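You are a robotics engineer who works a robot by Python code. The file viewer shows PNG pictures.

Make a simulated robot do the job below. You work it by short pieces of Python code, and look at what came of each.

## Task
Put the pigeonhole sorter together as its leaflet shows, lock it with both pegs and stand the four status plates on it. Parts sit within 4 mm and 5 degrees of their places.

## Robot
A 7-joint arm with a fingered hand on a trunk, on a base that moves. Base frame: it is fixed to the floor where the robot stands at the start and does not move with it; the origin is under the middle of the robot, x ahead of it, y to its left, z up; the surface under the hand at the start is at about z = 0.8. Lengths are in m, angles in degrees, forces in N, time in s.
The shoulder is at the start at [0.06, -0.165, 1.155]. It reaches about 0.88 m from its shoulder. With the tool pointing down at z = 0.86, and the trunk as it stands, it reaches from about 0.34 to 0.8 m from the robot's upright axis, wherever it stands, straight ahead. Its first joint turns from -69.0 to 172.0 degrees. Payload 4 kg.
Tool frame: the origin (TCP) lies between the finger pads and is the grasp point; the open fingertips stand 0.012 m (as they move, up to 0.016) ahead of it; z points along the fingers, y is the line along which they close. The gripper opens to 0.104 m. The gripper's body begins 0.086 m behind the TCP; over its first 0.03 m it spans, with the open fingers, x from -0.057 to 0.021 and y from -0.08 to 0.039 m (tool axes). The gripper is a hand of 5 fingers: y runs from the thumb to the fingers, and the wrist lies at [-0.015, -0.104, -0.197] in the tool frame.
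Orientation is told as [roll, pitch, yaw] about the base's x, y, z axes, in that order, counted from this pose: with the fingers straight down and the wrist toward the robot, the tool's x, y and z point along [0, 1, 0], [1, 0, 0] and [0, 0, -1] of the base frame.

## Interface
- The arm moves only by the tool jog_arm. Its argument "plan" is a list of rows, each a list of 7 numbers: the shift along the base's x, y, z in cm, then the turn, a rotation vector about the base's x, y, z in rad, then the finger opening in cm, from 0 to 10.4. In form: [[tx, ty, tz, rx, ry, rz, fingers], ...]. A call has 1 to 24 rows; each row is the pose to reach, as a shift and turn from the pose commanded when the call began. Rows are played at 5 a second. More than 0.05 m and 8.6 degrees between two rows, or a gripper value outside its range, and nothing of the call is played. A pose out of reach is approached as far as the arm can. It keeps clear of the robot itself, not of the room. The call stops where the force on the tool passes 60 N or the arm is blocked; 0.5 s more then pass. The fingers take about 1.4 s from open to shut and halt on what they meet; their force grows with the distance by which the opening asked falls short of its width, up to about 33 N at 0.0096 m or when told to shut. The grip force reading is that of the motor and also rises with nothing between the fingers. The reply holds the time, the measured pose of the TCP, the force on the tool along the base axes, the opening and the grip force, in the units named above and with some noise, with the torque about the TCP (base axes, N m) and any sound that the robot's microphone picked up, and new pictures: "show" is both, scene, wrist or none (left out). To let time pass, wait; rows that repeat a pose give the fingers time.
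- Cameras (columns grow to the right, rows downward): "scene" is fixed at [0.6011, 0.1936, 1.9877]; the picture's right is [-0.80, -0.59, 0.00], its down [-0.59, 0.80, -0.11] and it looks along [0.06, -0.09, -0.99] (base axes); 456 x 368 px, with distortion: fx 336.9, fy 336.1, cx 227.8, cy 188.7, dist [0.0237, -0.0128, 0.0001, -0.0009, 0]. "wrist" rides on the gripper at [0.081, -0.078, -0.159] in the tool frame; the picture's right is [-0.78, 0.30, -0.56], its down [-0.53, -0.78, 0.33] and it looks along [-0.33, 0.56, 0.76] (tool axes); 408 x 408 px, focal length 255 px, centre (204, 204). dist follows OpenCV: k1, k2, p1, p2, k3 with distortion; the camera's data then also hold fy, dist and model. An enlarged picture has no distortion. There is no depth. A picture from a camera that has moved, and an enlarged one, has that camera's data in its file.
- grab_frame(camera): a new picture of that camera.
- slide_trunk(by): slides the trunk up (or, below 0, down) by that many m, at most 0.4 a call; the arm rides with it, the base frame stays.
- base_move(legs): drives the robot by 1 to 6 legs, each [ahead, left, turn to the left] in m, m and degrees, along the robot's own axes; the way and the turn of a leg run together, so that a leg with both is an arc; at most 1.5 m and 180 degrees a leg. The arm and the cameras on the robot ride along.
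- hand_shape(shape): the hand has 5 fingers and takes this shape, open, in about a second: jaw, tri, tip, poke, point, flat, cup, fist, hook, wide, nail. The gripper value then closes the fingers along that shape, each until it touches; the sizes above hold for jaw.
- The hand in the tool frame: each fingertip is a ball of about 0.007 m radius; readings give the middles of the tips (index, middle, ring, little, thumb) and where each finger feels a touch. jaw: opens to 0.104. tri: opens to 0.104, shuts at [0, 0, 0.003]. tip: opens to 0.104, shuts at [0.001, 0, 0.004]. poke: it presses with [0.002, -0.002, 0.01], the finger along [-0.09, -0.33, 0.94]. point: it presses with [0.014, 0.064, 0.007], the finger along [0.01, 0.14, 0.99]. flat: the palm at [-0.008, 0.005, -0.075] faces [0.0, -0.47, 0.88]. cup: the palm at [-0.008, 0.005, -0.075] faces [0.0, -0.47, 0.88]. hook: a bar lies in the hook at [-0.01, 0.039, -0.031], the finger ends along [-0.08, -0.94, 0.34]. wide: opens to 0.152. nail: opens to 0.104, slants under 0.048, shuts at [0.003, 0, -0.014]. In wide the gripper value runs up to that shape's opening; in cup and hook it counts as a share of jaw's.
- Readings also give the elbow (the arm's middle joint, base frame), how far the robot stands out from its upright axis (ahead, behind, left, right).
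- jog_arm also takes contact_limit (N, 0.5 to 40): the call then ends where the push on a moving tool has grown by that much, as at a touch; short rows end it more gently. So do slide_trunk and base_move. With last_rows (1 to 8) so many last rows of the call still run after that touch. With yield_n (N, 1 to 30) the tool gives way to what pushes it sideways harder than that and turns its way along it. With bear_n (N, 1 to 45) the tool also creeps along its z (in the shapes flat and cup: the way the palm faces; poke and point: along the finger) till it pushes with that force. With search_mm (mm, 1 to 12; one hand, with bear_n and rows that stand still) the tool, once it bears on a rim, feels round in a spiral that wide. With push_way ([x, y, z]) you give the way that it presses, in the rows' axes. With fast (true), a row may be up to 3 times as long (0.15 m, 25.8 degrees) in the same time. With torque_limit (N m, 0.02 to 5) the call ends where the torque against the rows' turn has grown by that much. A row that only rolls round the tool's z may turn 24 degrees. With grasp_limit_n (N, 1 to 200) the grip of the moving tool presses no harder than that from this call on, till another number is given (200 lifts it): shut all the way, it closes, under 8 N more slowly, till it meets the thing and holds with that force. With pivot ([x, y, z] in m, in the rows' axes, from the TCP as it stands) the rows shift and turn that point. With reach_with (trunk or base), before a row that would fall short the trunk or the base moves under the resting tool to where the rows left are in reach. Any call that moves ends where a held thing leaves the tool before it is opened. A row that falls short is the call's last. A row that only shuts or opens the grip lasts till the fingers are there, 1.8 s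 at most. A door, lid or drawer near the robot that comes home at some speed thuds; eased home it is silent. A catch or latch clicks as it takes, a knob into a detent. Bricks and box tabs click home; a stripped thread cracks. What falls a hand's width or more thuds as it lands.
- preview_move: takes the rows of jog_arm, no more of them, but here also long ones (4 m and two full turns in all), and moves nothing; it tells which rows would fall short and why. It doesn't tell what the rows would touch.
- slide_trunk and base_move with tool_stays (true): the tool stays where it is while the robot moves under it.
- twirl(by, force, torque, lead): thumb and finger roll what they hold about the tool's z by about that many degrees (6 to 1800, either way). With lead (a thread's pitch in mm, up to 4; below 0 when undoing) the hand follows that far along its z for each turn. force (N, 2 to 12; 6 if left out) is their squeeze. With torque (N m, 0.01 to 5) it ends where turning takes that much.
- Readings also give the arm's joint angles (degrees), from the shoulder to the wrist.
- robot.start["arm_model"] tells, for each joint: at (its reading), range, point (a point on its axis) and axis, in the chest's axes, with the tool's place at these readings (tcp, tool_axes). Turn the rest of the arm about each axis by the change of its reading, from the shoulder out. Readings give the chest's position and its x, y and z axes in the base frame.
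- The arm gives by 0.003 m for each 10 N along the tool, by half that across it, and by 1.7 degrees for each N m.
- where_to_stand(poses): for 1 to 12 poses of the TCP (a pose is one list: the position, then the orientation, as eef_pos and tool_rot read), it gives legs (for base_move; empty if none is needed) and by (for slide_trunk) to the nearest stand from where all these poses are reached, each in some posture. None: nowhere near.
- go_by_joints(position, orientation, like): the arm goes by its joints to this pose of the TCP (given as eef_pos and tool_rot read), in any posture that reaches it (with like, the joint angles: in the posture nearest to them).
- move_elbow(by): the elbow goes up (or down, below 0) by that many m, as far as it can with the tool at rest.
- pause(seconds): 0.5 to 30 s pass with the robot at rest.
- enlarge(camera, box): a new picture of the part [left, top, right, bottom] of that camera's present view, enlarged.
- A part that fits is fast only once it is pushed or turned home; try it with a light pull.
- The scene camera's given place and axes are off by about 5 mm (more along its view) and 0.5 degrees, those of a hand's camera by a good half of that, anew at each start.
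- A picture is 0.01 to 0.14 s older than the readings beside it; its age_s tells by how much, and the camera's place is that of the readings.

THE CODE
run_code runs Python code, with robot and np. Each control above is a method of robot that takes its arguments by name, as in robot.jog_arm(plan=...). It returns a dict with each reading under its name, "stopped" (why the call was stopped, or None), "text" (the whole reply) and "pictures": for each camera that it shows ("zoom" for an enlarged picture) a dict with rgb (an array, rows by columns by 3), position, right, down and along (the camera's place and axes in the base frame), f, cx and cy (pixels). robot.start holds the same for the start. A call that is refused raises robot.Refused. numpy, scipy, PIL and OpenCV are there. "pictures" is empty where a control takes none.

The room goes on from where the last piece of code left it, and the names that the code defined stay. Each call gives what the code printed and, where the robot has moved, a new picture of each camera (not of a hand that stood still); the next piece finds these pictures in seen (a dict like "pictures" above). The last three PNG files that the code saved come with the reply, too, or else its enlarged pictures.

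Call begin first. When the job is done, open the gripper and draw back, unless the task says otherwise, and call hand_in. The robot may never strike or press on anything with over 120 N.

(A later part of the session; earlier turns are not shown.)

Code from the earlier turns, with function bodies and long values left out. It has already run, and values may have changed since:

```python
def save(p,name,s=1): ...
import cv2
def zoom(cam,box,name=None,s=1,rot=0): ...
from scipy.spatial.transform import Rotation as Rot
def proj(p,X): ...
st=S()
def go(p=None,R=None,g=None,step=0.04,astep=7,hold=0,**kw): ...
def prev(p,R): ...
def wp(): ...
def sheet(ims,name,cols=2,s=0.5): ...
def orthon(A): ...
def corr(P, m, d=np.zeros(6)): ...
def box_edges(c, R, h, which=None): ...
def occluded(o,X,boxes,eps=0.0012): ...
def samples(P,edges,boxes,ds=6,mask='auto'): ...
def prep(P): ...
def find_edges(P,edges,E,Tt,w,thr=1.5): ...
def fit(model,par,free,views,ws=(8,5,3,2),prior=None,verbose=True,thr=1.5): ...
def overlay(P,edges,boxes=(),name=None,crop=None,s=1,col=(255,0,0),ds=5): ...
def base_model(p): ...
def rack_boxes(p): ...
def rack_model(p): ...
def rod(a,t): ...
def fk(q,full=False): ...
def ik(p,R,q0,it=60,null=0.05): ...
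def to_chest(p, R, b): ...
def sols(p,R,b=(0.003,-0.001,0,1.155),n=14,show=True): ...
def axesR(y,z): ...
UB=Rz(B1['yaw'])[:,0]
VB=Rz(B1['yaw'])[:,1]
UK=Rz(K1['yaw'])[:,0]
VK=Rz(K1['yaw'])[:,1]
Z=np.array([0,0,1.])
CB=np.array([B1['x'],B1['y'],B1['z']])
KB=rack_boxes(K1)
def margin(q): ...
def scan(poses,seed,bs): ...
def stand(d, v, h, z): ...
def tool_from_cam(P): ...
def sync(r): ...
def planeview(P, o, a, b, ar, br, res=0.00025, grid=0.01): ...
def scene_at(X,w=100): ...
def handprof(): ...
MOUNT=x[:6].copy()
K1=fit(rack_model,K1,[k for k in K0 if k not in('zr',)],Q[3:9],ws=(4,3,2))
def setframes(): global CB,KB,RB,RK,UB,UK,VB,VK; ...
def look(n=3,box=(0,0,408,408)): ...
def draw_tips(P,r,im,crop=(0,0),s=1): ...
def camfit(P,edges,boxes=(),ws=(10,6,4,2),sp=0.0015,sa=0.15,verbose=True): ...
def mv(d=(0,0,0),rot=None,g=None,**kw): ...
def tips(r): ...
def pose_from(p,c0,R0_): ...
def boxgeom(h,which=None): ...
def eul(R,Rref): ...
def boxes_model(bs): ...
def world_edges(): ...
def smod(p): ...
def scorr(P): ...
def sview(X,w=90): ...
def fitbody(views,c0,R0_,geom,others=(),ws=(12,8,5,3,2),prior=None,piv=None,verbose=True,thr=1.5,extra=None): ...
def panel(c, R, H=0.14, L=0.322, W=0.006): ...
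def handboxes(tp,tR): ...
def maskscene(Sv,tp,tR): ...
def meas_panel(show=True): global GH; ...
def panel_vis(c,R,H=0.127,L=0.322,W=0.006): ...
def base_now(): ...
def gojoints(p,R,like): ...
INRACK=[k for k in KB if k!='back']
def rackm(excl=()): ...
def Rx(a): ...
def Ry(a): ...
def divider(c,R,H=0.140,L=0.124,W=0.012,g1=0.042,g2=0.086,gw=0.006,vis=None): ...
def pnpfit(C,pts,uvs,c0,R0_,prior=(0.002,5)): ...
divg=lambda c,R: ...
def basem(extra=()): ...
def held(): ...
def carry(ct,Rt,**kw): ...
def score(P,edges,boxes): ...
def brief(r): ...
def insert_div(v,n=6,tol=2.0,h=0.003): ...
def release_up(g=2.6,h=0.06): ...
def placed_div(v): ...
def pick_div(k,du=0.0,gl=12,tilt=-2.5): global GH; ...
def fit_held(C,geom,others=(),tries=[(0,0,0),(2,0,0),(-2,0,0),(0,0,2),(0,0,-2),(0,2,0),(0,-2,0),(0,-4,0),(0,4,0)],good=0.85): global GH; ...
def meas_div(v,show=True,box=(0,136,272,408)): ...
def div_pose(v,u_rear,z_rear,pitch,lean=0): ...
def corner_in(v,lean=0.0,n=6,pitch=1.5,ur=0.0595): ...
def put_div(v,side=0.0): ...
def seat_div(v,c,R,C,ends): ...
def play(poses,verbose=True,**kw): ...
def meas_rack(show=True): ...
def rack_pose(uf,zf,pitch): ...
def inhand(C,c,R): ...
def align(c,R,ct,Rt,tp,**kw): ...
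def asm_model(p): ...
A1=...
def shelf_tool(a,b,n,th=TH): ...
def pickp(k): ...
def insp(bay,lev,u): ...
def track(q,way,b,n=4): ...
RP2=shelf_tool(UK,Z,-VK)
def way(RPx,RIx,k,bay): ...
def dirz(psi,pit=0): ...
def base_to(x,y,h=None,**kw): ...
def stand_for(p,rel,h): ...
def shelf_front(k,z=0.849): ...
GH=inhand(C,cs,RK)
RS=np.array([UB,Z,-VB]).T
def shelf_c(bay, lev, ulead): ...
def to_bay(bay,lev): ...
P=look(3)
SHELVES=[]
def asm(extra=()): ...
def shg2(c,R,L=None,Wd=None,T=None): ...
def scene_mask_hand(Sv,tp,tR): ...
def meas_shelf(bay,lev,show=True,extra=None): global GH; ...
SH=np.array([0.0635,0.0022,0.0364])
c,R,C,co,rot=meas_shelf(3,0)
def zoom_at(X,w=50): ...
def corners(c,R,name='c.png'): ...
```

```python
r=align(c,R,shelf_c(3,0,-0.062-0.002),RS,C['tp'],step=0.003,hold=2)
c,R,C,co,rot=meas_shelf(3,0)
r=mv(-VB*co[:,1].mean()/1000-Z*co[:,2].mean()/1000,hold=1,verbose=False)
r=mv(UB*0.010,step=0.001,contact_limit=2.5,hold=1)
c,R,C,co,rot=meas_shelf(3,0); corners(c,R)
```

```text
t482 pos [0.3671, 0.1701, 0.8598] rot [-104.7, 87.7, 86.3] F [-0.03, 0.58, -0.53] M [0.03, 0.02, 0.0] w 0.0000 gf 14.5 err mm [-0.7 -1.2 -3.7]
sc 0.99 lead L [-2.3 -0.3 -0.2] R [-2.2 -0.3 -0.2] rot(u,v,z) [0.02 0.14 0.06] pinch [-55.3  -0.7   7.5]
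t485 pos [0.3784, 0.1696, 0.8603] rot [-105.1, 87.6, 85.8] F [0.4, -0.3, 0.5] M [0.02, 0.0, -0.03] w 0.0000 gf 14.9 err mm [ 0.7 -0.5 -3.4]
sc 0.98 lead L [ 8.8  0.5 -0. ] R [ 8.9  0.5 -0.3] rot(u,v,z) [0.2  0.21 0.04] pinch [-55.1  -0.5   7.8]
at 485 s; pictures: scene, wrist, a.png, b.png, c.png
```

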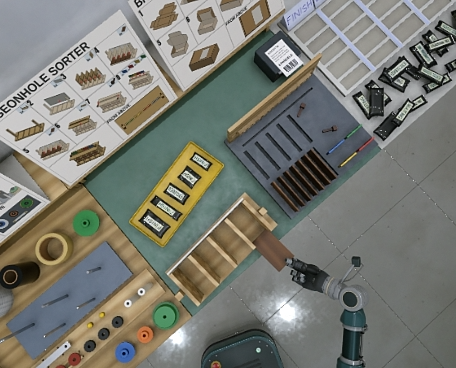

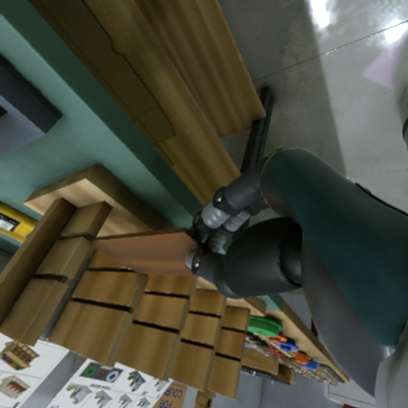

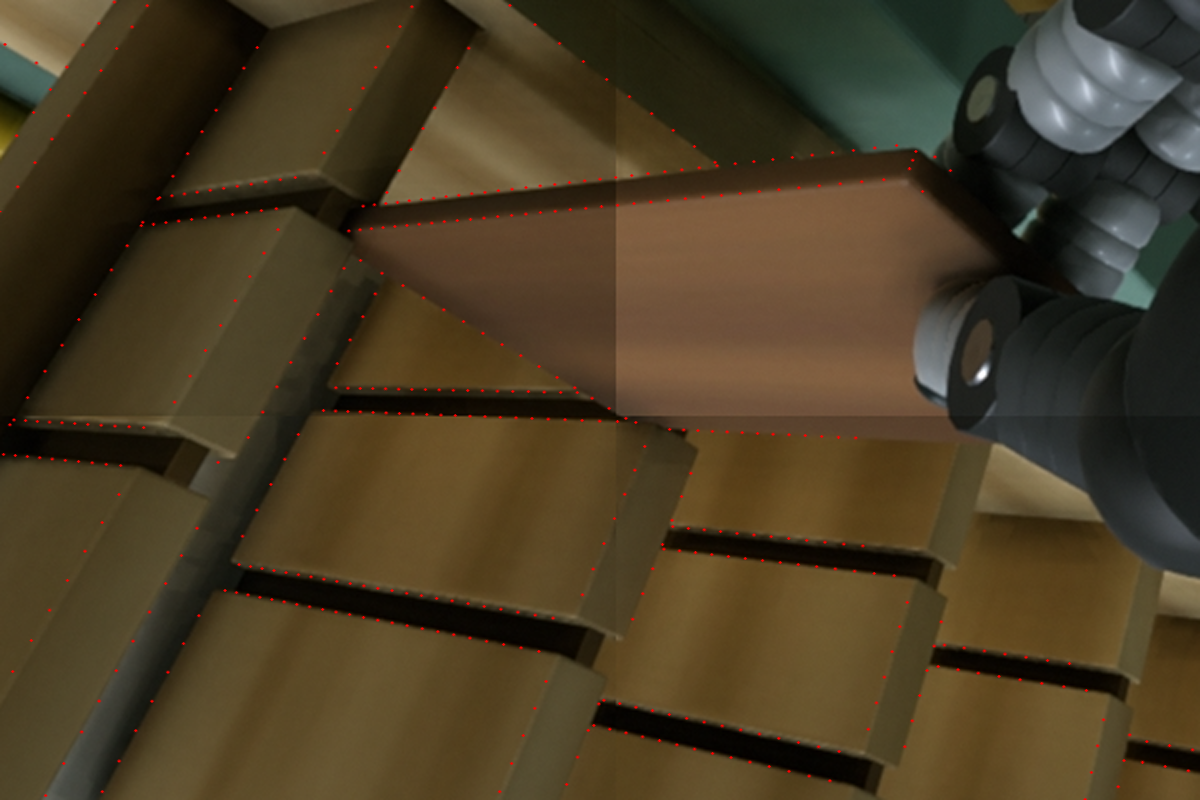

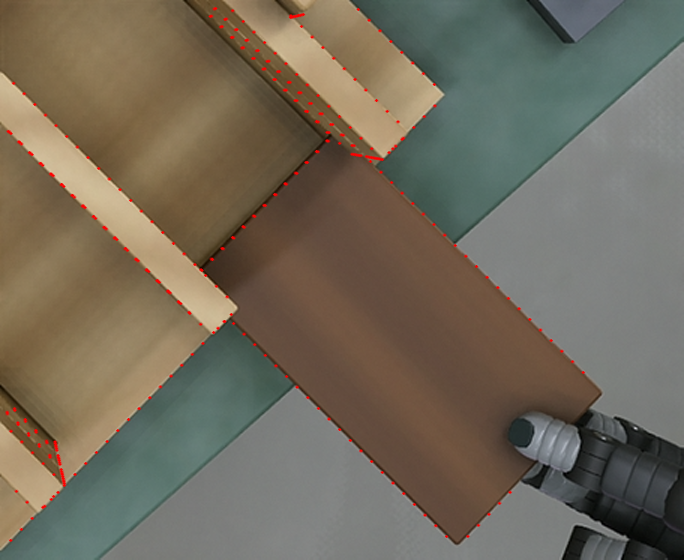

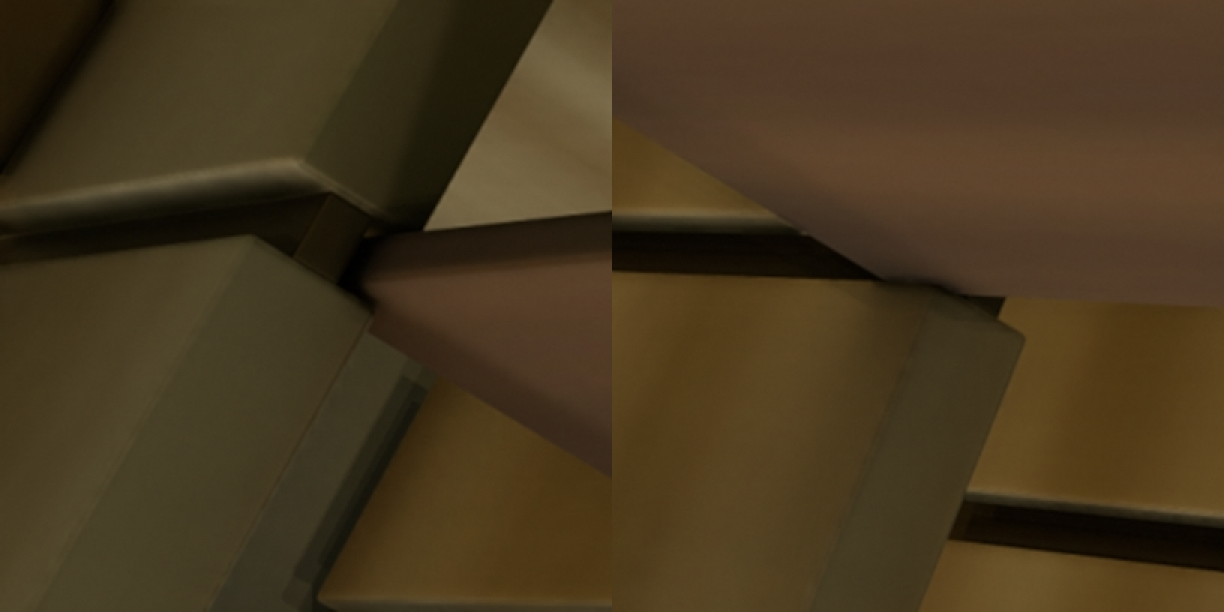

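```python
r=mv(UB*0.04,step=0.004,contact_limit=4,hold=1)
c,R,C,co,rot=meas_shelf(3,0)
if not r['stopped']:
    tr=(c-R[:,0]*SH[0]-shelf_c(3,0,0))@RB; print('trailing edge',tr)
    r=mv(UB*(0.114-co[:,0].mean()/1000)-VB*tr[1]*0.7-Z*tr[2]*0.7,step=0.004,contact_limit=4,hold=2)
    c,R,C,co,rot=meas_shelf(3,0)
```

```text
t487 pos [0.4177, 0.1635, 0.8611] rot [-105.3, 87.7, 85.5] F [0.6, -0.3, -1.2] M [-0.03, 0.01, 0.0] w 0.0000 gf 15.0 err mm [ 0.4 -0.8 -2.6]
sc 0.95 lead L [48.4  0.4 -0.2] R [48.3  0.4 -0.5] rot(u,v,z) [ 0.19  0.14 -0.15] pinch [-54.9  -0.5   8. ]
trailing edge [-0.0772  0.0007 -0.    ]
t491 pos [0.4825, 0.1537, 0.8621] rot [-104.6, 87.7, 86.4] F [-0.55, 0.28, -1.51] M [-0.01, 0.0, 0.0] w 0.0005 gf 14.5 err mm [ 0.4 -0.4 -1.6]
sc 0.96 lead L [114.5   1.5  -0.1] R [114.7   1.5  -0.6] rot(u,v,z) [0.41 0.16 0.22] pinch [-54.2  -0.4   8. ]
at 491 s; pictures: scene, wrist, a.png, b.png
```

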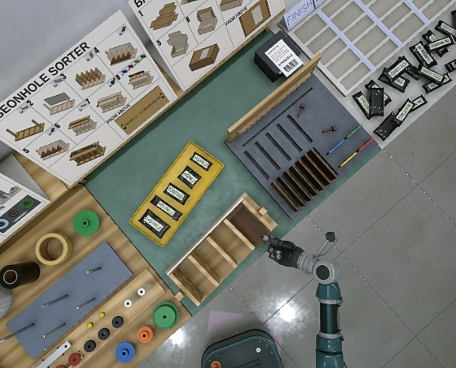

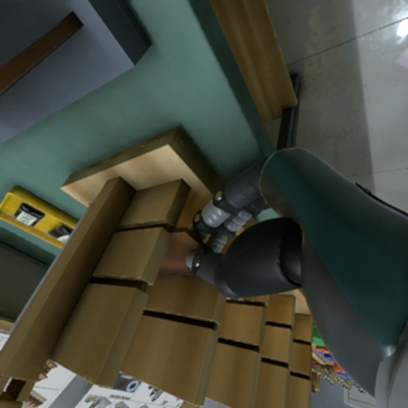

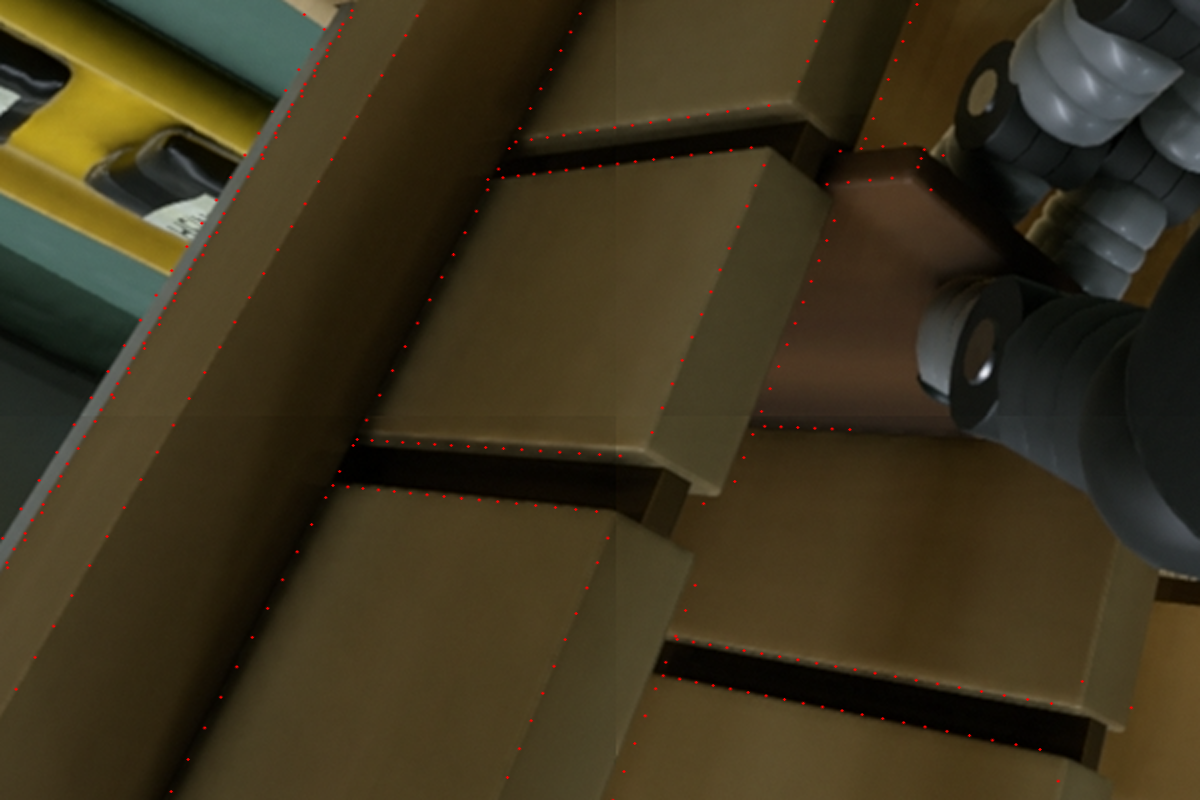

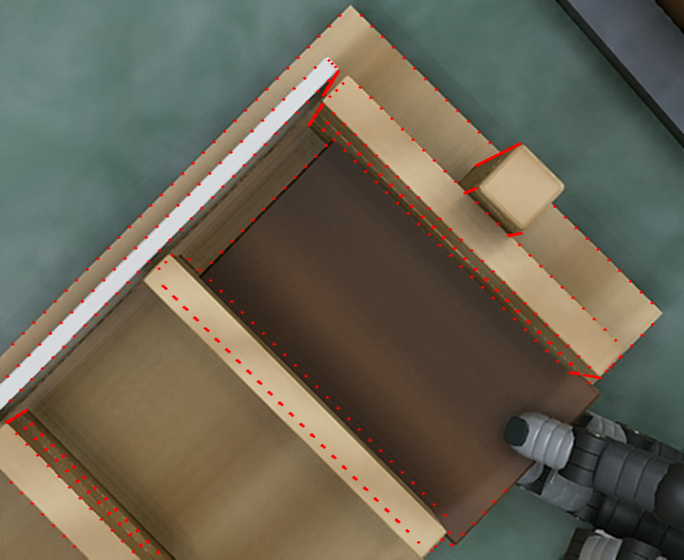

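```python
def finish_shelf(bay,lev,c,R,C):
    tr=(c-R[:,0]*SH[0]-shelf_c(bay,lev,0))@RB
    mv(-VB*tr[1]-Z*tr[2],hold=1,verbose=False)
    mv(g=0.9,hold=4,verbose=False)
    mv(-UB*0.024,step=0.004,verbose=False)
    mv(g=0,hold=4,verbose=False,grasp_limit_n=8)
    r=mv(UB*0.024,step=0.002,contact_limit=3.5,hold=1)
    P=look(3,(0,136,272,408)); C=camfit(P,*asm(),verbose=False); print('tcp',((C['tp']-shelf_c(bay,lev,SH[0]))@RB*1000).round(1))
    return r
r=finish_shelf(3,0,c,R,C)
Sv=sview(shelf_c(3,0,0.066),72); e,b=shg2(shelf_c(3,0,0.0665),RS); ea,ba=asm(b); overlay(Sv,e+ea,ba,name='b.png',s=1.5,ds=10);
```

```text
t500 pos [0.4787, 0.1524, 0.8612] rot [-105.7, 87.6, 85.3] F [-2.3, 1.2, -0.6] M [0.0, 0.01, 0.0] w 0.0000 gf 7.9 err mm [-3.3 -0.7 -2.5]
tcp [-67.3  -9.2  -0.6]
at 500 s; pictures: scene, wrist, b.png
```

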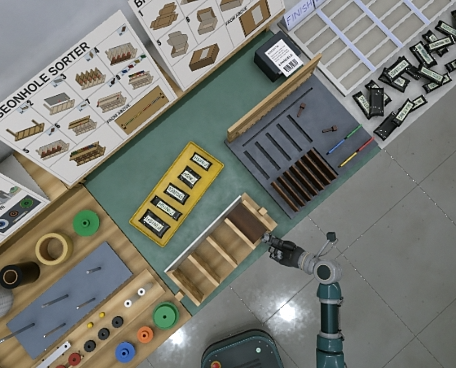

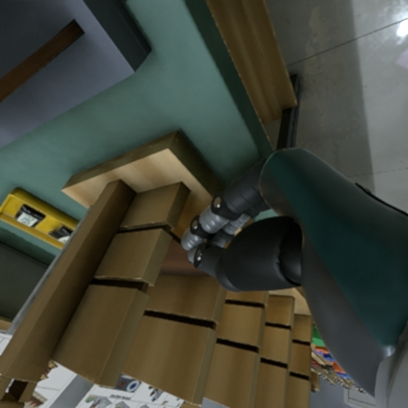

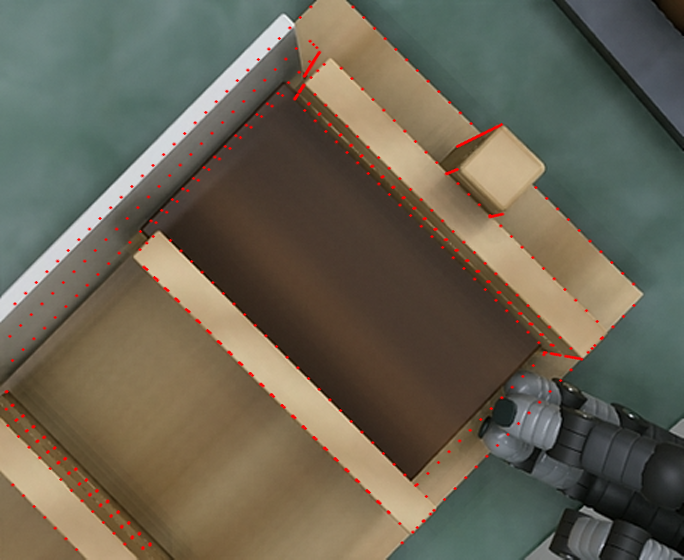

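```python
r=mv(-UB*0.03,step=0.005,hold=4)
Sv=sview(shelf_c(3,0,0.066),72); e,b=shg2(shelf_c(3,0,0.0665),RS); ea,ba=asm(b); overlay(Sv,e+ea,ba,name='b.png',s=1.5,ds=10)
save(sview(shelf_c(0,0,0.066),72),'a.png',1.5)
```

```text
t502 pos [0.4526, 0.158, 0.8615] rot [-106.0, 87.7, 84.8] F [-0.05, -0.2, 0.07] M [-0.01, 0.0, -0.02] w 0.0000 gf 8.3 err mm [ 0.3  0.5 -2.2]
at 502 s; pictures: scene, wrist, b.png, a.png
```

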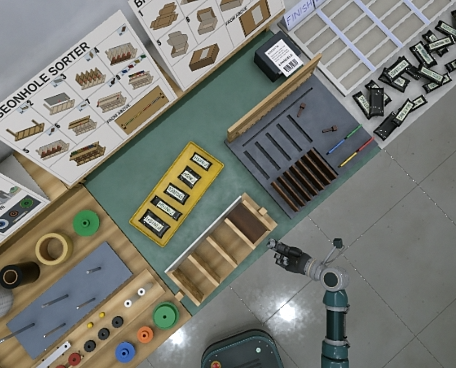

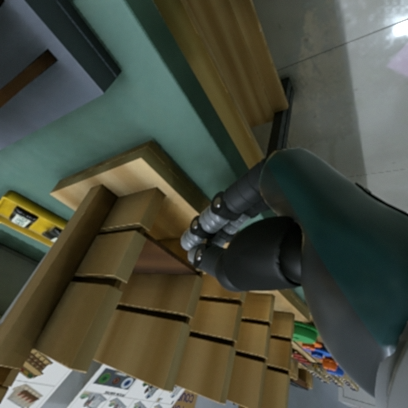

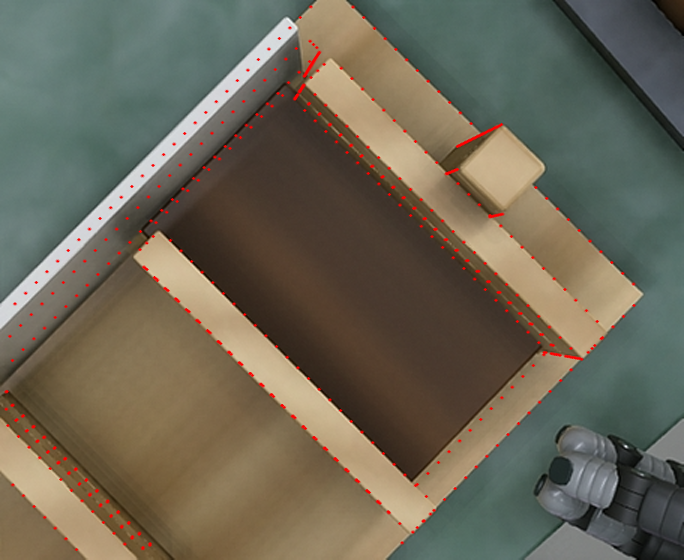

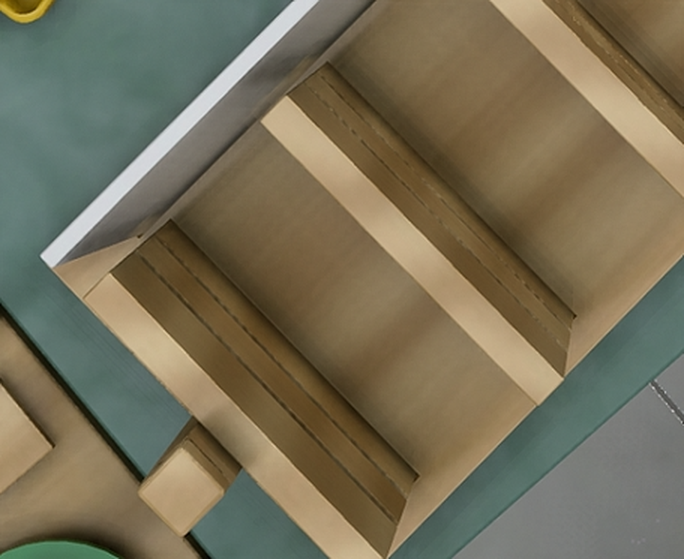

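```python
SHELVES.append((shelf_c(3,0,0.0695),RS,SH.copy()))
A1['bu']=0.0695
_asm_model=asm_model
def asm(extra=()):
    e,b=_asm_model(A1); e=e[:-8]   # leave the leaning back panel out
    return e,b+SHELVES+list(extra)
def pick_shelf(k,zg=0.8495,depth=0.0075):
    global GH
    # leave the bay, go to the rack
    p=st.p.copy(); u=(p-CB)@UB
    if u>-0.20: mv(-UB*(u+0.20),step=0.02,verbose=False)
    go([st.p[0],st.p[1],0.97],step=0.03,verbose=False)
    base_to(*stand_for(pickp(k),(0.64,-0.36),-34))
    pf=shelf_front(k,zg)
    r=go(pf-UK*0.07+Z*0.10,RP2,g=0.95,step=0.03,verbose=False); print(r['joint angles'],r['elbow'])
    r=go(pf-UK*0.025,step=0.02,hold=2,verbose=False)
    P=look(3,(0,136,272,408)); C=camfit(P,*rackm(),verbose=False); d=(C['tp']-pf)@RK; print('hover',d,r['grip_width'])
    if np.linalg.norm(d-[-0.025,0,0])>0.006: raise Exception('off')
    r=mv(RK@(np.array([-0.014,-0.0015,0])-d),hold=1,verbose=False)
    r=mv(UK*(0.014+depth),step=0.002,contact_limit=2.5,hold=1)
    P=look(3,(0,136,272,408)); C=camfit(P,*rackm(),verbose=False); d=(C['tp']-pf)@RK; print('at',d)
    if d[0]<0.005: raise Exception('shallow')
    r=mv(VK*(-0.0005-d[1]),g=0,hold=5,grasp_limit_n=15,verbose=False); print(r['grip_width'],r.get('touch'))
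    P=look(3,(0,136,272,408)); C=camfit(P,*rackm(),verbose=False)
    cs=np.array([*KB['s%d'%k][0][:2],K1['sz']-SH[2]]); GH=inhand(C,cs,RK); INRACK.remove('s%d'%k)
    r=mv(Z*0.02,step=0.002,contact_limit=5,hold=1,verbose=False)
    if r['stopped']: raise Exception('stuck')
    r=mv(Z*0.07,step=0.01,hold=2,verbose=False)
    P=look(3,(0,136,272,408)); c,R=fit_held(P,shg2); print('pinch',(P['tp']-c)@R,eul(R,RK)); overlay(P,*shg2(c,R),name='a.png',ds=10)
    if score(P,*shg2(c,R))<0.7 or not st.last.get('touch'): raise Exception('not held')
def start_shelf(bay,lev,n=4):
    c,R,C,co,rot=meas_shelf(bay,lev)
    align(c,R,shelf_c(bay,lev,-0.062-0.008),RS,C['tp'],step=0.005,hold=2,verbose=False)
    for attempt in range(n):
        for i in range(5):
            c,R,C,co,rot=meas_shelf(bay,lev)
            if np.abs(co[:,1:]).max()<0.9 and abs(rot[0])<0.45 and np.abs(rot).max()<0.8 and co[:,0].min()>-4.5: break
            align(c,R,shelf_c(bay,lev,-0.062-0.003),RS,C['tp'],step=0.003,hold=2,verbose=False)
        else: return None
        mv(-VB*(co[:,1].mean()-0.2)/1000-Z*(co[:,2].mean()+0.1)/1000,hold=1,verbose=False)
        r=mv(UB*(0.008-co[:,0].mean()/1000),step=0.001,contact_limit=2.5,hold=1,verbose=False)
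        c,R,C,co,rot=meas_shelf(bay,lev)
        if co[:,0].min()>3 and np.abs(co[:,2]).max()<1.5: return c,R,C,co,rot
        mv(-UB*(0.005+max(0,co[:,0].max()/1000)),step=0.002,hold=1,verbose=False)
    return None
def slide_shelf(bay,lev,c,R,C,co,rot):
    for goal in (0.055,0.113):
        tr=(c-R[:,0]*SH[0]-shelf_c(bay,lev,0))@RB
        r=mv(UB*(goal-co[:,0].mean()/1000)-VB*tr[1]*0.7-Z*tr[2]*0.7,step=0.004,contact_limit=4,hold=1,verbose=False)
        c,R,C,co,rot=meas_shelf(bay,lev)
        if r['stopped']: raise Exception('jam')
    tr=(c-R[:,0]*SH[0]-shelf_c(bay,lev,0))@RB
    mv(-VB*tr[1]-Z*tr[2],hold=1,verbose=False)
    mv(g=0.9,hold=4,verbose=False)
    mv(-UB*0.024,step=0.004,verbose=False)
    mv(g=0,hold=4,verbose=False,grasp_limit_n=8)
    o=shelf_c(bay,lev,SH[0])
    def tcp():
        P=look(3,(0,136,272,408)); C=camfit(P,*asm(),verbose=False); return (C['tp']-o)@RB
    d=tcp(); r=mv(UB*(-0.075-d[0])-Z*d[2],step=0.002,contact_limit=3,hold=1,verbose=False)
    d=tcp(); print('tcp',d*1000); r=mv(UB*(-0.0718-d[0]),step=0.001,contact_limit=3,hold=2)
    mv(-UB*0.03,step=0.006,hold=1,verbose=False)
    Sv=sview(shelf_c(bay,lev,0.066),72); e,b=shg2(shelf_c(bay,lev,0.0655),RS); ea,ba=asm(b); overlay(Sv,e+ea,ba,name='c.png',s=1.5,ds=10)
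    SHELVES.append((shelf_c(bay,lev,0.0655),RS,SH.copy()))
pick_shelf(6)
to_bay(2,0)
out=start_shelf(2,0)
```

```text
t508 pos [0.3566, -0.0869, 0.9679] rot [-106.2, 87.5, 84.7] F [0.7, 0.2, 0.1] M [-0.01, -0.01, 0.02] w 0.0000 gf 8.4 [0.0821, 0.5046, -33.8] [9.7, 29.4, 24.5, 89.7, 72.2, -86.5, 121.1] [0.0817, 0.4987, 1.2647]
[-7.3, 19.6, 17.4, 105.9, 7.8, -30.1, 91.1] [-0.0434, 0.2438, 0.9448]
hover [-0.0251  0.0001  0.0016] 0.0087
t517 pos [0.4106, -0.1475, 0.8457] rot [69.9, 0.0, -102.9] F [-0.2, 0.7, -0.1] M [-0.01, 0.03, 0.02] w 0.0087 gf 0.1 err mm [-2.  -0.4 -2.2]
at [ 0.007  -0.0018 -0.0014]
0.0001 [[0.0091, 0.0019, 0.0035], [-0.0093, 0.0019, 0.0041], None, None, [0.0007, -0.0025, 0.0029]]
sc 0.85 pinch [-0.056   0.0007 -0.0009] [-3.09  0.61  1.78]
every row is in reach
t527 pos [0.2982, -0.071, 0.9688] rot [-78.6, 86.4, 112.1] F [0.1, 0.2, -0.7] M [0.02, 0.01, -0.02] w 0.0001 gf 14.8 err mm [-2.4 -0.9 -1.9]
[4.6, 25.8, 35.2, 96.2, 70.9, -96.0, 120.3]
t530 pos [0.3051, 0.2632, 0.9694] rot [-77.6, 86.5, 113.6] F [0.5, -0.3, 0.1] M [0.0, 0.05, 0.03] w 0.0001 gf 15.1 [0.0858, 0.8348, -33.7] [4.5, 25.7, 35.2, 96.2, 70.8, -96.0, 120.3] [0.084, 0.8297, 1.2628]
t531 pos [0.3234, 0.2679, 0.9498] rot [-78.7, 86.3, 112.1] F [0.2, -1.0, -0.6] M [-0.01, -0.02, 0.01] w 0.0001 gf 14.6 err mm [-0.5  0.4 -0.9]
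t532 pos [0.3539, 0.262, 0.8655] rot [-79.5, 86.4, 111.2] F [-0.03, -0.77, -0.7] M [-0.01, 0.03, 0.0] w 0.0001 gf 14.8 err mm [ 0.3 -1.  -0.7]
[7.3, 20.4, 28.4, 81.0, 65.1, -84.3, 108.2]
sc 0.95 lead L [-28.4   1.5   2.4] R [-28.8   1.7  -3. ] rot(u,v,z) [ 4.26  2.22 -0.2 ] pinch [-54.8  -0.6  -0.8]
sc 0.98 lead L [-7.7 -2.8  0.3] R [-9.  -2.8  1.3] rot(u,v,z) [-0.83 -0.28 -1.02] pinch [-54.8  -1.   -1.2]
sc 0.95 lead L [-3.6  0.5  0. ] R [-3.7  0.5  0.3] rot(u,v,z) [-0.18 -0.24 -0.08] pinch [-54.8  -1.   -1.2]
sc 0.94 lead L [ 8.7 -0.4  0.2] R [ 8.3 -0.3 -0.5] rot(u,v,z) [ 0.53 -0.73 -0.36] pinch [-54.8  -0.4  -1.2]
at 538 s; pictures: scene, wrist, a.png, b.png
```

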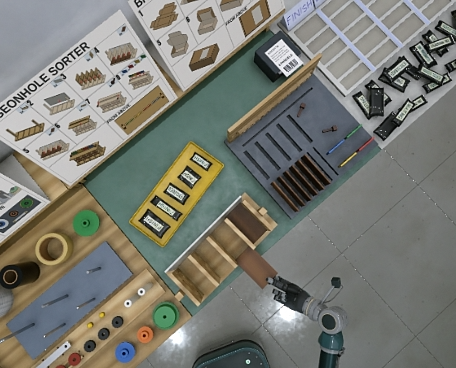

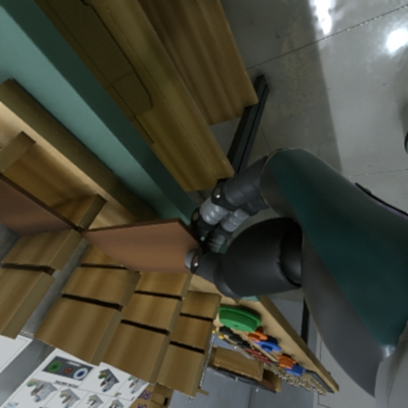

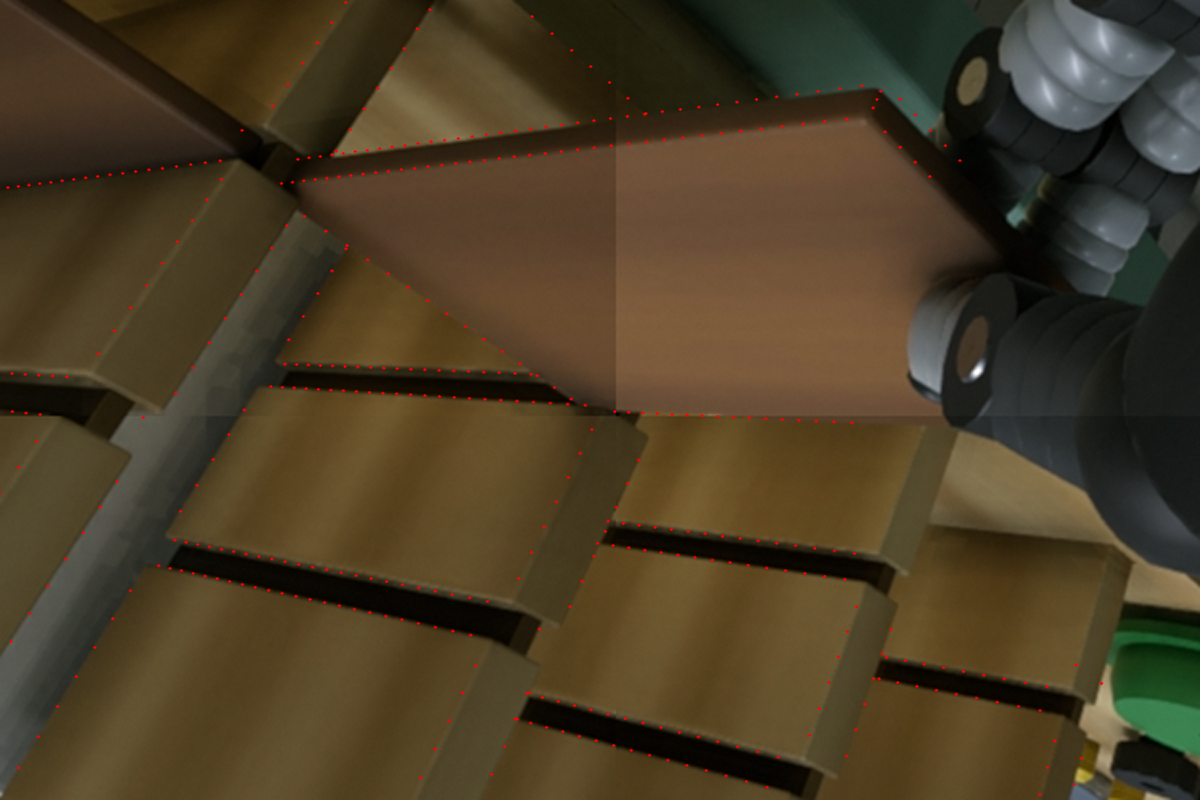

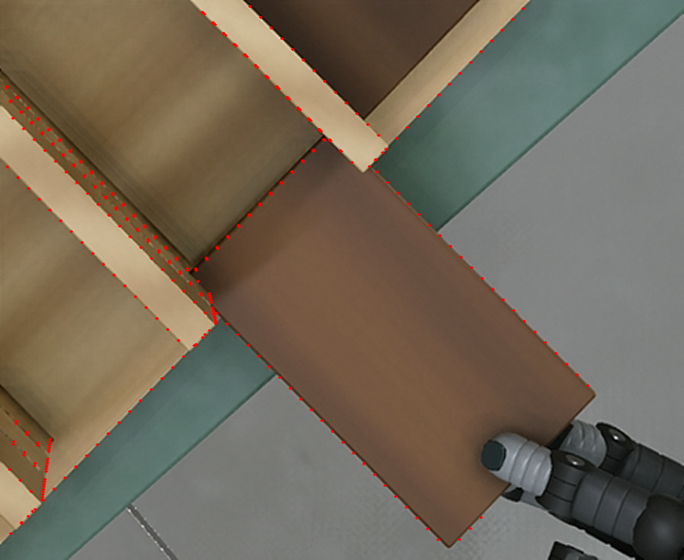

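```python
slide_shelf(2,0,*out)
```

```text
sc 0.90 lead L [54.4  0.1 -0.5] R [54.6  0.1 -0.5] rot(u,v,z) [-0.07  0.92  0.15] pinch [-54.8  -1.1  -1.6]
sc 0.82 lead L [114.1  -0.2  -6.3] R [114.3  -0.2  -6.7] rot(u,v,z) [0.34 1.9  0.19] pinch [-55.1  -1.2  -1.4]
tcp [-74.2742   1.2949   0.4307]
t555 pos [0.4893, 0.2425, 0.8617] rot [138.8, 89.6, -29.3] F [0.05, 0.01, -0.53] M [-0.01, -0.03, 0.0] w 0.0000 gf 8.3 err mm [ 0.7  0.5 -0.4]
at 556 s; pictures: scene, wrist, a.png, b.png, c.png
```

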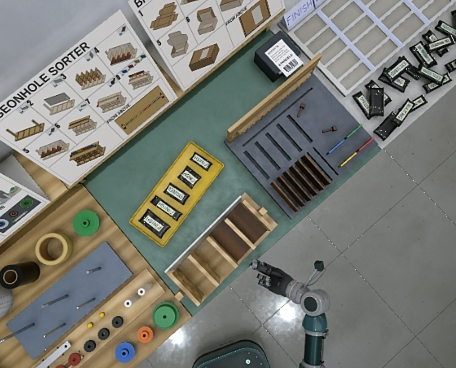

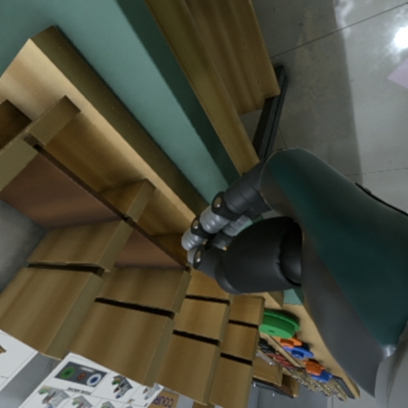

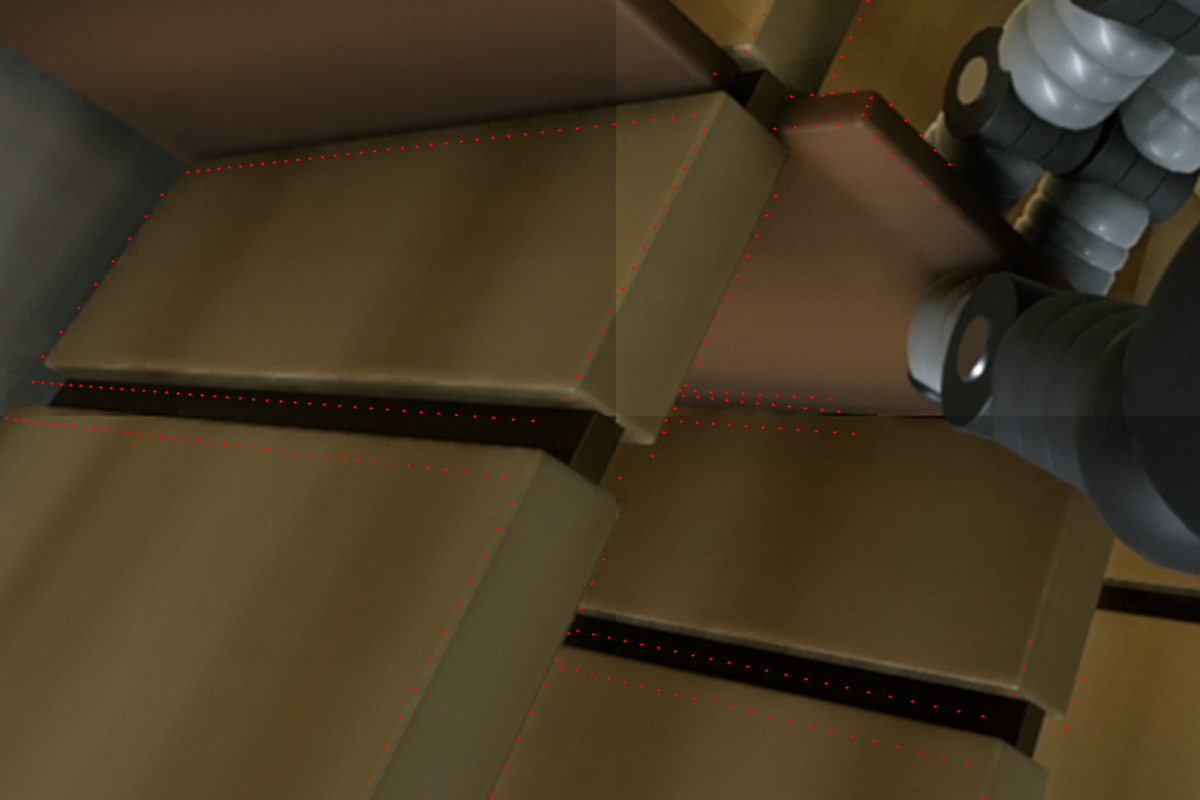

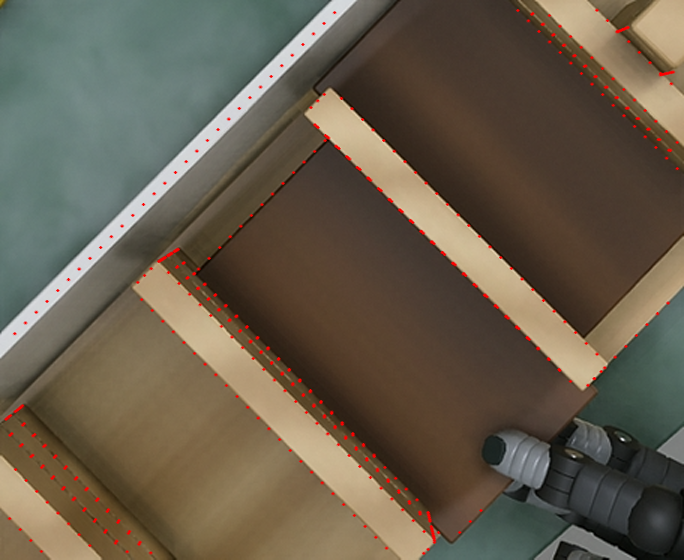

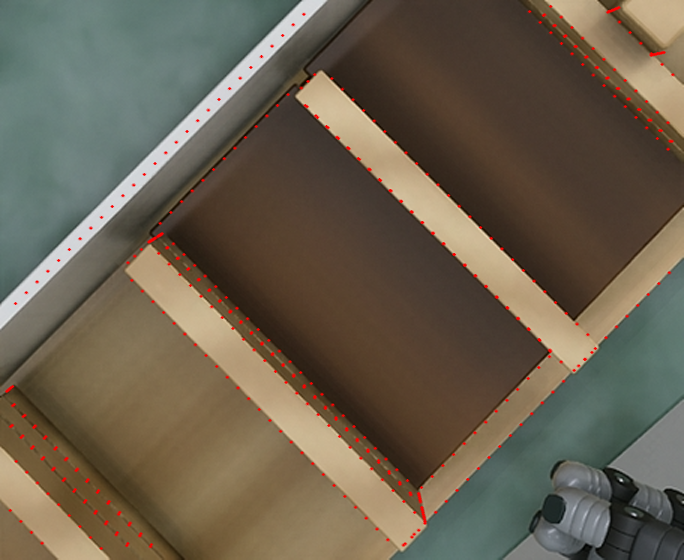

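```python
_camfit=camfit
def camfit(P,edges,boxes=(),verbose=False,**kw):
    best=None
    for d in [(0,0,0),(0,0,2),(0,0,-2),(0,2,0),(0,-2,0),(2,0,0),(-2,0,0)]:
        P2=dict(P); d=np.array(d)/1000; P2['position']=np.array(P['position'])+d; P2['tp']=P['tp']+d; prep(P); P2['sm']=P['sm']
        C=_camfit(P2,edges,boxes,verbose=False,**kw); s=score(C,edges,boxes)
        if best is None or s>best[0]+0.02: best=(s,C)
        if s>0.8: break
    best[1]['cs']=best[0]
    if verbose: print('cam score %.2f'%best[0],((best[1]['position']-P['position'])*1000).round(1))
    return best[1]
P=look(3,(0,136,272,408)); C=camfit(P,*asm(),verbose=True)
def slide_shelf(bay,lev,c,R,C,co,rot):
    cl=lambda x:float(np.clip(x,-0.0012,0.0012))
    for goal in (0.055,0.113):
        tr=(c-R[:,0]*SH[0]-shelf_c(bay,lev,0))@RB
        r=mv(UB*(goal-co[:,0].mean()/1000)-VB*cl(tr[1]*0.7)-Z*cl(tr[2]*0.7),step=0.004,contact_limit=4,hold=1,verbose=False)
        c,R,C,co,rot=meas_shelf(bay,lev); print('   cs %.2f'%C['cs'],r['wrist_force'])
        if r['stopped']: raise Exception('jam')
    tr=(c-R[:,0]*SH[0]-shelf_c(bay,lev,0))@RB
    mv(-VB*cl(tr[1])-Z*cl(tr[2]),hold=1,verbose=False)
    mv(g=0.9,hold=4,verbose=False)
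    mv(-UB*0.024,step=0.004,verbose=False)
    mv(g=0,hold=4,verbose=False,grasp_limit_n=8)
    o=shelf_c(bay,lev,SH[0])
    def tcp():
        P=look(3,(0,136,272,408)); C=camfit(P,*asm(),verbose=False); return (C['tp']-o)@RB
    d=tcp(); r=mv(UB*(-0.075-d[0])-Z*d[2],step=0.002,contact_limit=3,hold=1,verbose=False)
    d=tcp(); print('tcp',d*1000); r=mv(UB*(-0.072-d[0]),step=0.001,contact_limit=3,hold=2)
    mv(-UB*0.03,step=0.006,hold=1,verbose=False)
    Sv=sview(shelf_c(bay,lev,0.066),72); e,b=shg2(shelf_c(bay,lev,0.0655),RS); ea,ba=asm(b); overlay(Sv,e+ea,ba,name='c.png',s=1.5,ds=10)
    SHELVES.append((shelf_c(bay,lev,0.0655),RS,SH.copy()))
pick_shelf(5)
to_bay(1,0)
out=start_shelf(1,0)
if out: slide_shelf(1,0,*out)
```

```text
cam score 0.94 [2.2 0.8 1.8]
t562 pos [0.366, -0.0388, 0.9691] rot [141.3, 89.4, -26.6] F [0.3, -0.1, 0.0] M [0.01, 0.02, 0.0] w 0.0000 gf 8.1 [0.086, 0.5365, -33.6] [10.8, 23.5, 28.8, 92.9, 65.9, -90.9, 118.3] [0.0858, 0.5321, 1.2626]
[-5.4, 16.5, 20.6, 105.0, 11.8, -30.7, 83.5] [-0.0209, 0.2845, 0.9391]
hover [-0.0245  0.0015  0.0017] 0.0094
t571 pos [0.4167, -0.1225, 0.8452] rot [69.9, 0.0, -103.4] F [0.4, 0.1, 0.6] M [0.0, 0.01, 0.01] w 0.0094 gf 0.0 err mm [-1.3 -1.5 -2.6]
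at [ 0.0072 -0.0028 -0.0008]
0.0016 [[0.009, 0.0024, 0.0038], [-0.0092, 0.0023, 0.0042], None, None, [0.0004, -0.0032, 0.0038]]
sc 0.95 pinch [-0.0557 -0.0009  0.0004] [0.44 1.23 1.39]
every row is in reach
t580 pos [0.3033, -0.0404, 0.967] rot [-1.6, 88.3, -170.9] F [-0.1, -0.7, -0.1] M [-0.03, -0.02, 0.0] w 0.0009 gf 14.8 err mm [-1.4 -0.9 -2.1]
[6.9, 22.0, 39.0, 97.4, 64.9, -99.2, 116.2]
t584 pos [0.322, 0.3507, 0.9686] rot [1.0, 88.3, -168.4] F [0.0, 0.6, 0.1] M [-0.01, 0.0, 0.02] w 0.0009 gf 15.3 [0.1092, 0.9271, -33.4] [6.8, 22.0, 39.0, 97.3, 64.9, -99.1, 116.1] [0.1068, 0.9226, 1.2632]
t584 pos [0.3348, 0.3424, 0.9488] rot [2.9, 88.4, -166.5] F [0.5, 1.0, 0.3] M [0.0, 0.06, 0.02] w 0.0009 gf 15.1 err mm [-0.7 -0.6 -0.3]
t587 pos [0.3632, 0.3367, 0.8625] rot [1.7, 88.3, -167.8] F [-0.23, -0.07, -0.88] M [0.02, 0.02, 0.02] w 0.0009 gf 14.9 err mm [-2.  -1.9 -2.2]
[9.8, 18.7, 33.2, 79.1, 60.0, -86.5, 102.4]
sc 0.94 lead L [-28.6  -2.2  -0.7] R [-29.8  -2.2  -1.4] rot(u,v,z) [ 0.63  1.78 -0.87] pinch [-55.5  -0.8  -0.2]
sc 0.95 lead L [-6.8 -1.   0.5] R [-7.4 -1.  -0.7] rot(u,v,z) [ 0.98  0.36 -0.41] pinch [-55.7  -0.8  -0.4]
sc 0.94 lead L [-3.   0.3  0.6] R [-3.   0.3 -0.2] rot(u,v,z) [ 0.6  -0.19  0.07] pinch [-55.8  -0.7  -0.3]
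sc 0.96 lead L [-3.   0.3 -0.4] R [-2.8  0.3 -0.1] rot(u,v,z) [-0.25 -0.    0.12] pinch [-55.8  -0.7  -0.4]
sc 0.86 lead L [ 8.6  1.5 -1.9] R [9.9 1.6 0.1] rot(u,v,z) [-1.59  0.02  1.08] pinch [-55.8  -0.3  -0.5]
sc 0.80 lead L [-7.7  1.2 -0.8] R [-6.6  1.3  1.6] rot(u,v,z) [-1.89 -0.45  0.83] pinch [-55.8   0.4  -0.2]
sc 0.86 lead L [-3.5 -0.2  0.3] R [-3.9 -0.2  0.8] rot(u,v,z) [-0.43 -0.61 -0.38] pinch [-55.6   1.    0.1]
resync t599 pos [0.3953, 0.3337, 0.8602] rot [77.1, 89.4, -92.1] F [0.2, 0.2, -1.2] M [0.03, 0.06, 0.02] w 0.0002 gf 15.2 STOP:stopped in row 8: the force on the tool changed by as much as was asked; the commanded pos ep 0.0069 ea 0.2
sc 0.87 lead L [ 2.   2.8 -2.3] R [ 3.3  2.9 -1.7] rot(u,v,z) [-0.54  0.22  0.98] pinch [-55.    0.9  -0.2]
sc 0.98 lead L [-5.5  2.3  1.2] R [-4.9  2.3 -1.2] rot(u,v,z) [ 1.9  -0.06  0.5 ] pinch [-55.4  -0.4   0. ]
sc 0.96 lead L [-3.6  0.  -0.1] R [-3.3  0.   0.1] rot(u,v,z) [-0.09  0.22  0.22] pinch [-55.7  -0.7  -0.1]
sc 0.93 lead L [ 7.4 -0.5 -0.1] R [ 7.7 -0.5  0.2] rot(u,v,z) [-0.23  0.54  0.21] pinch [-55.6  -0.8  -0. ]
sc 0.95 lead L [55.5 -0.6 -0.5] R [55.6 -0.6 -0.3] rot(u,v,z) [-0.14 -0.18  0.04] pinch [-55.5  -0.8  -0. ]
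   cs 0.95 [-0.8, 0.0, -0.5]
sc 0.87 lead L [112.9  -3.6  -0.2] R [110.6  -3.5   0. ] rot(u,v,z) [-0.16  0.13 -1.82] pinch [-55.4  -0.8   0.1]
   cs 0.89 [-0.2, 0.4, 0.0]
tcp [-76.2335  -0.0486  -1.2992]
t620 pos [0.5001, 0.3172, 0.8607] rot [72.0, 87.3, -97.8] F [-0.07, 0.14, -0.97] M [0.02, 0.01, 0.0] w 0.0002 gf 7.9 err mm [-0.6 -0.4 -0.2]
at 622 s; pictures: scene, wrist, a.png, b.png, c.png
```

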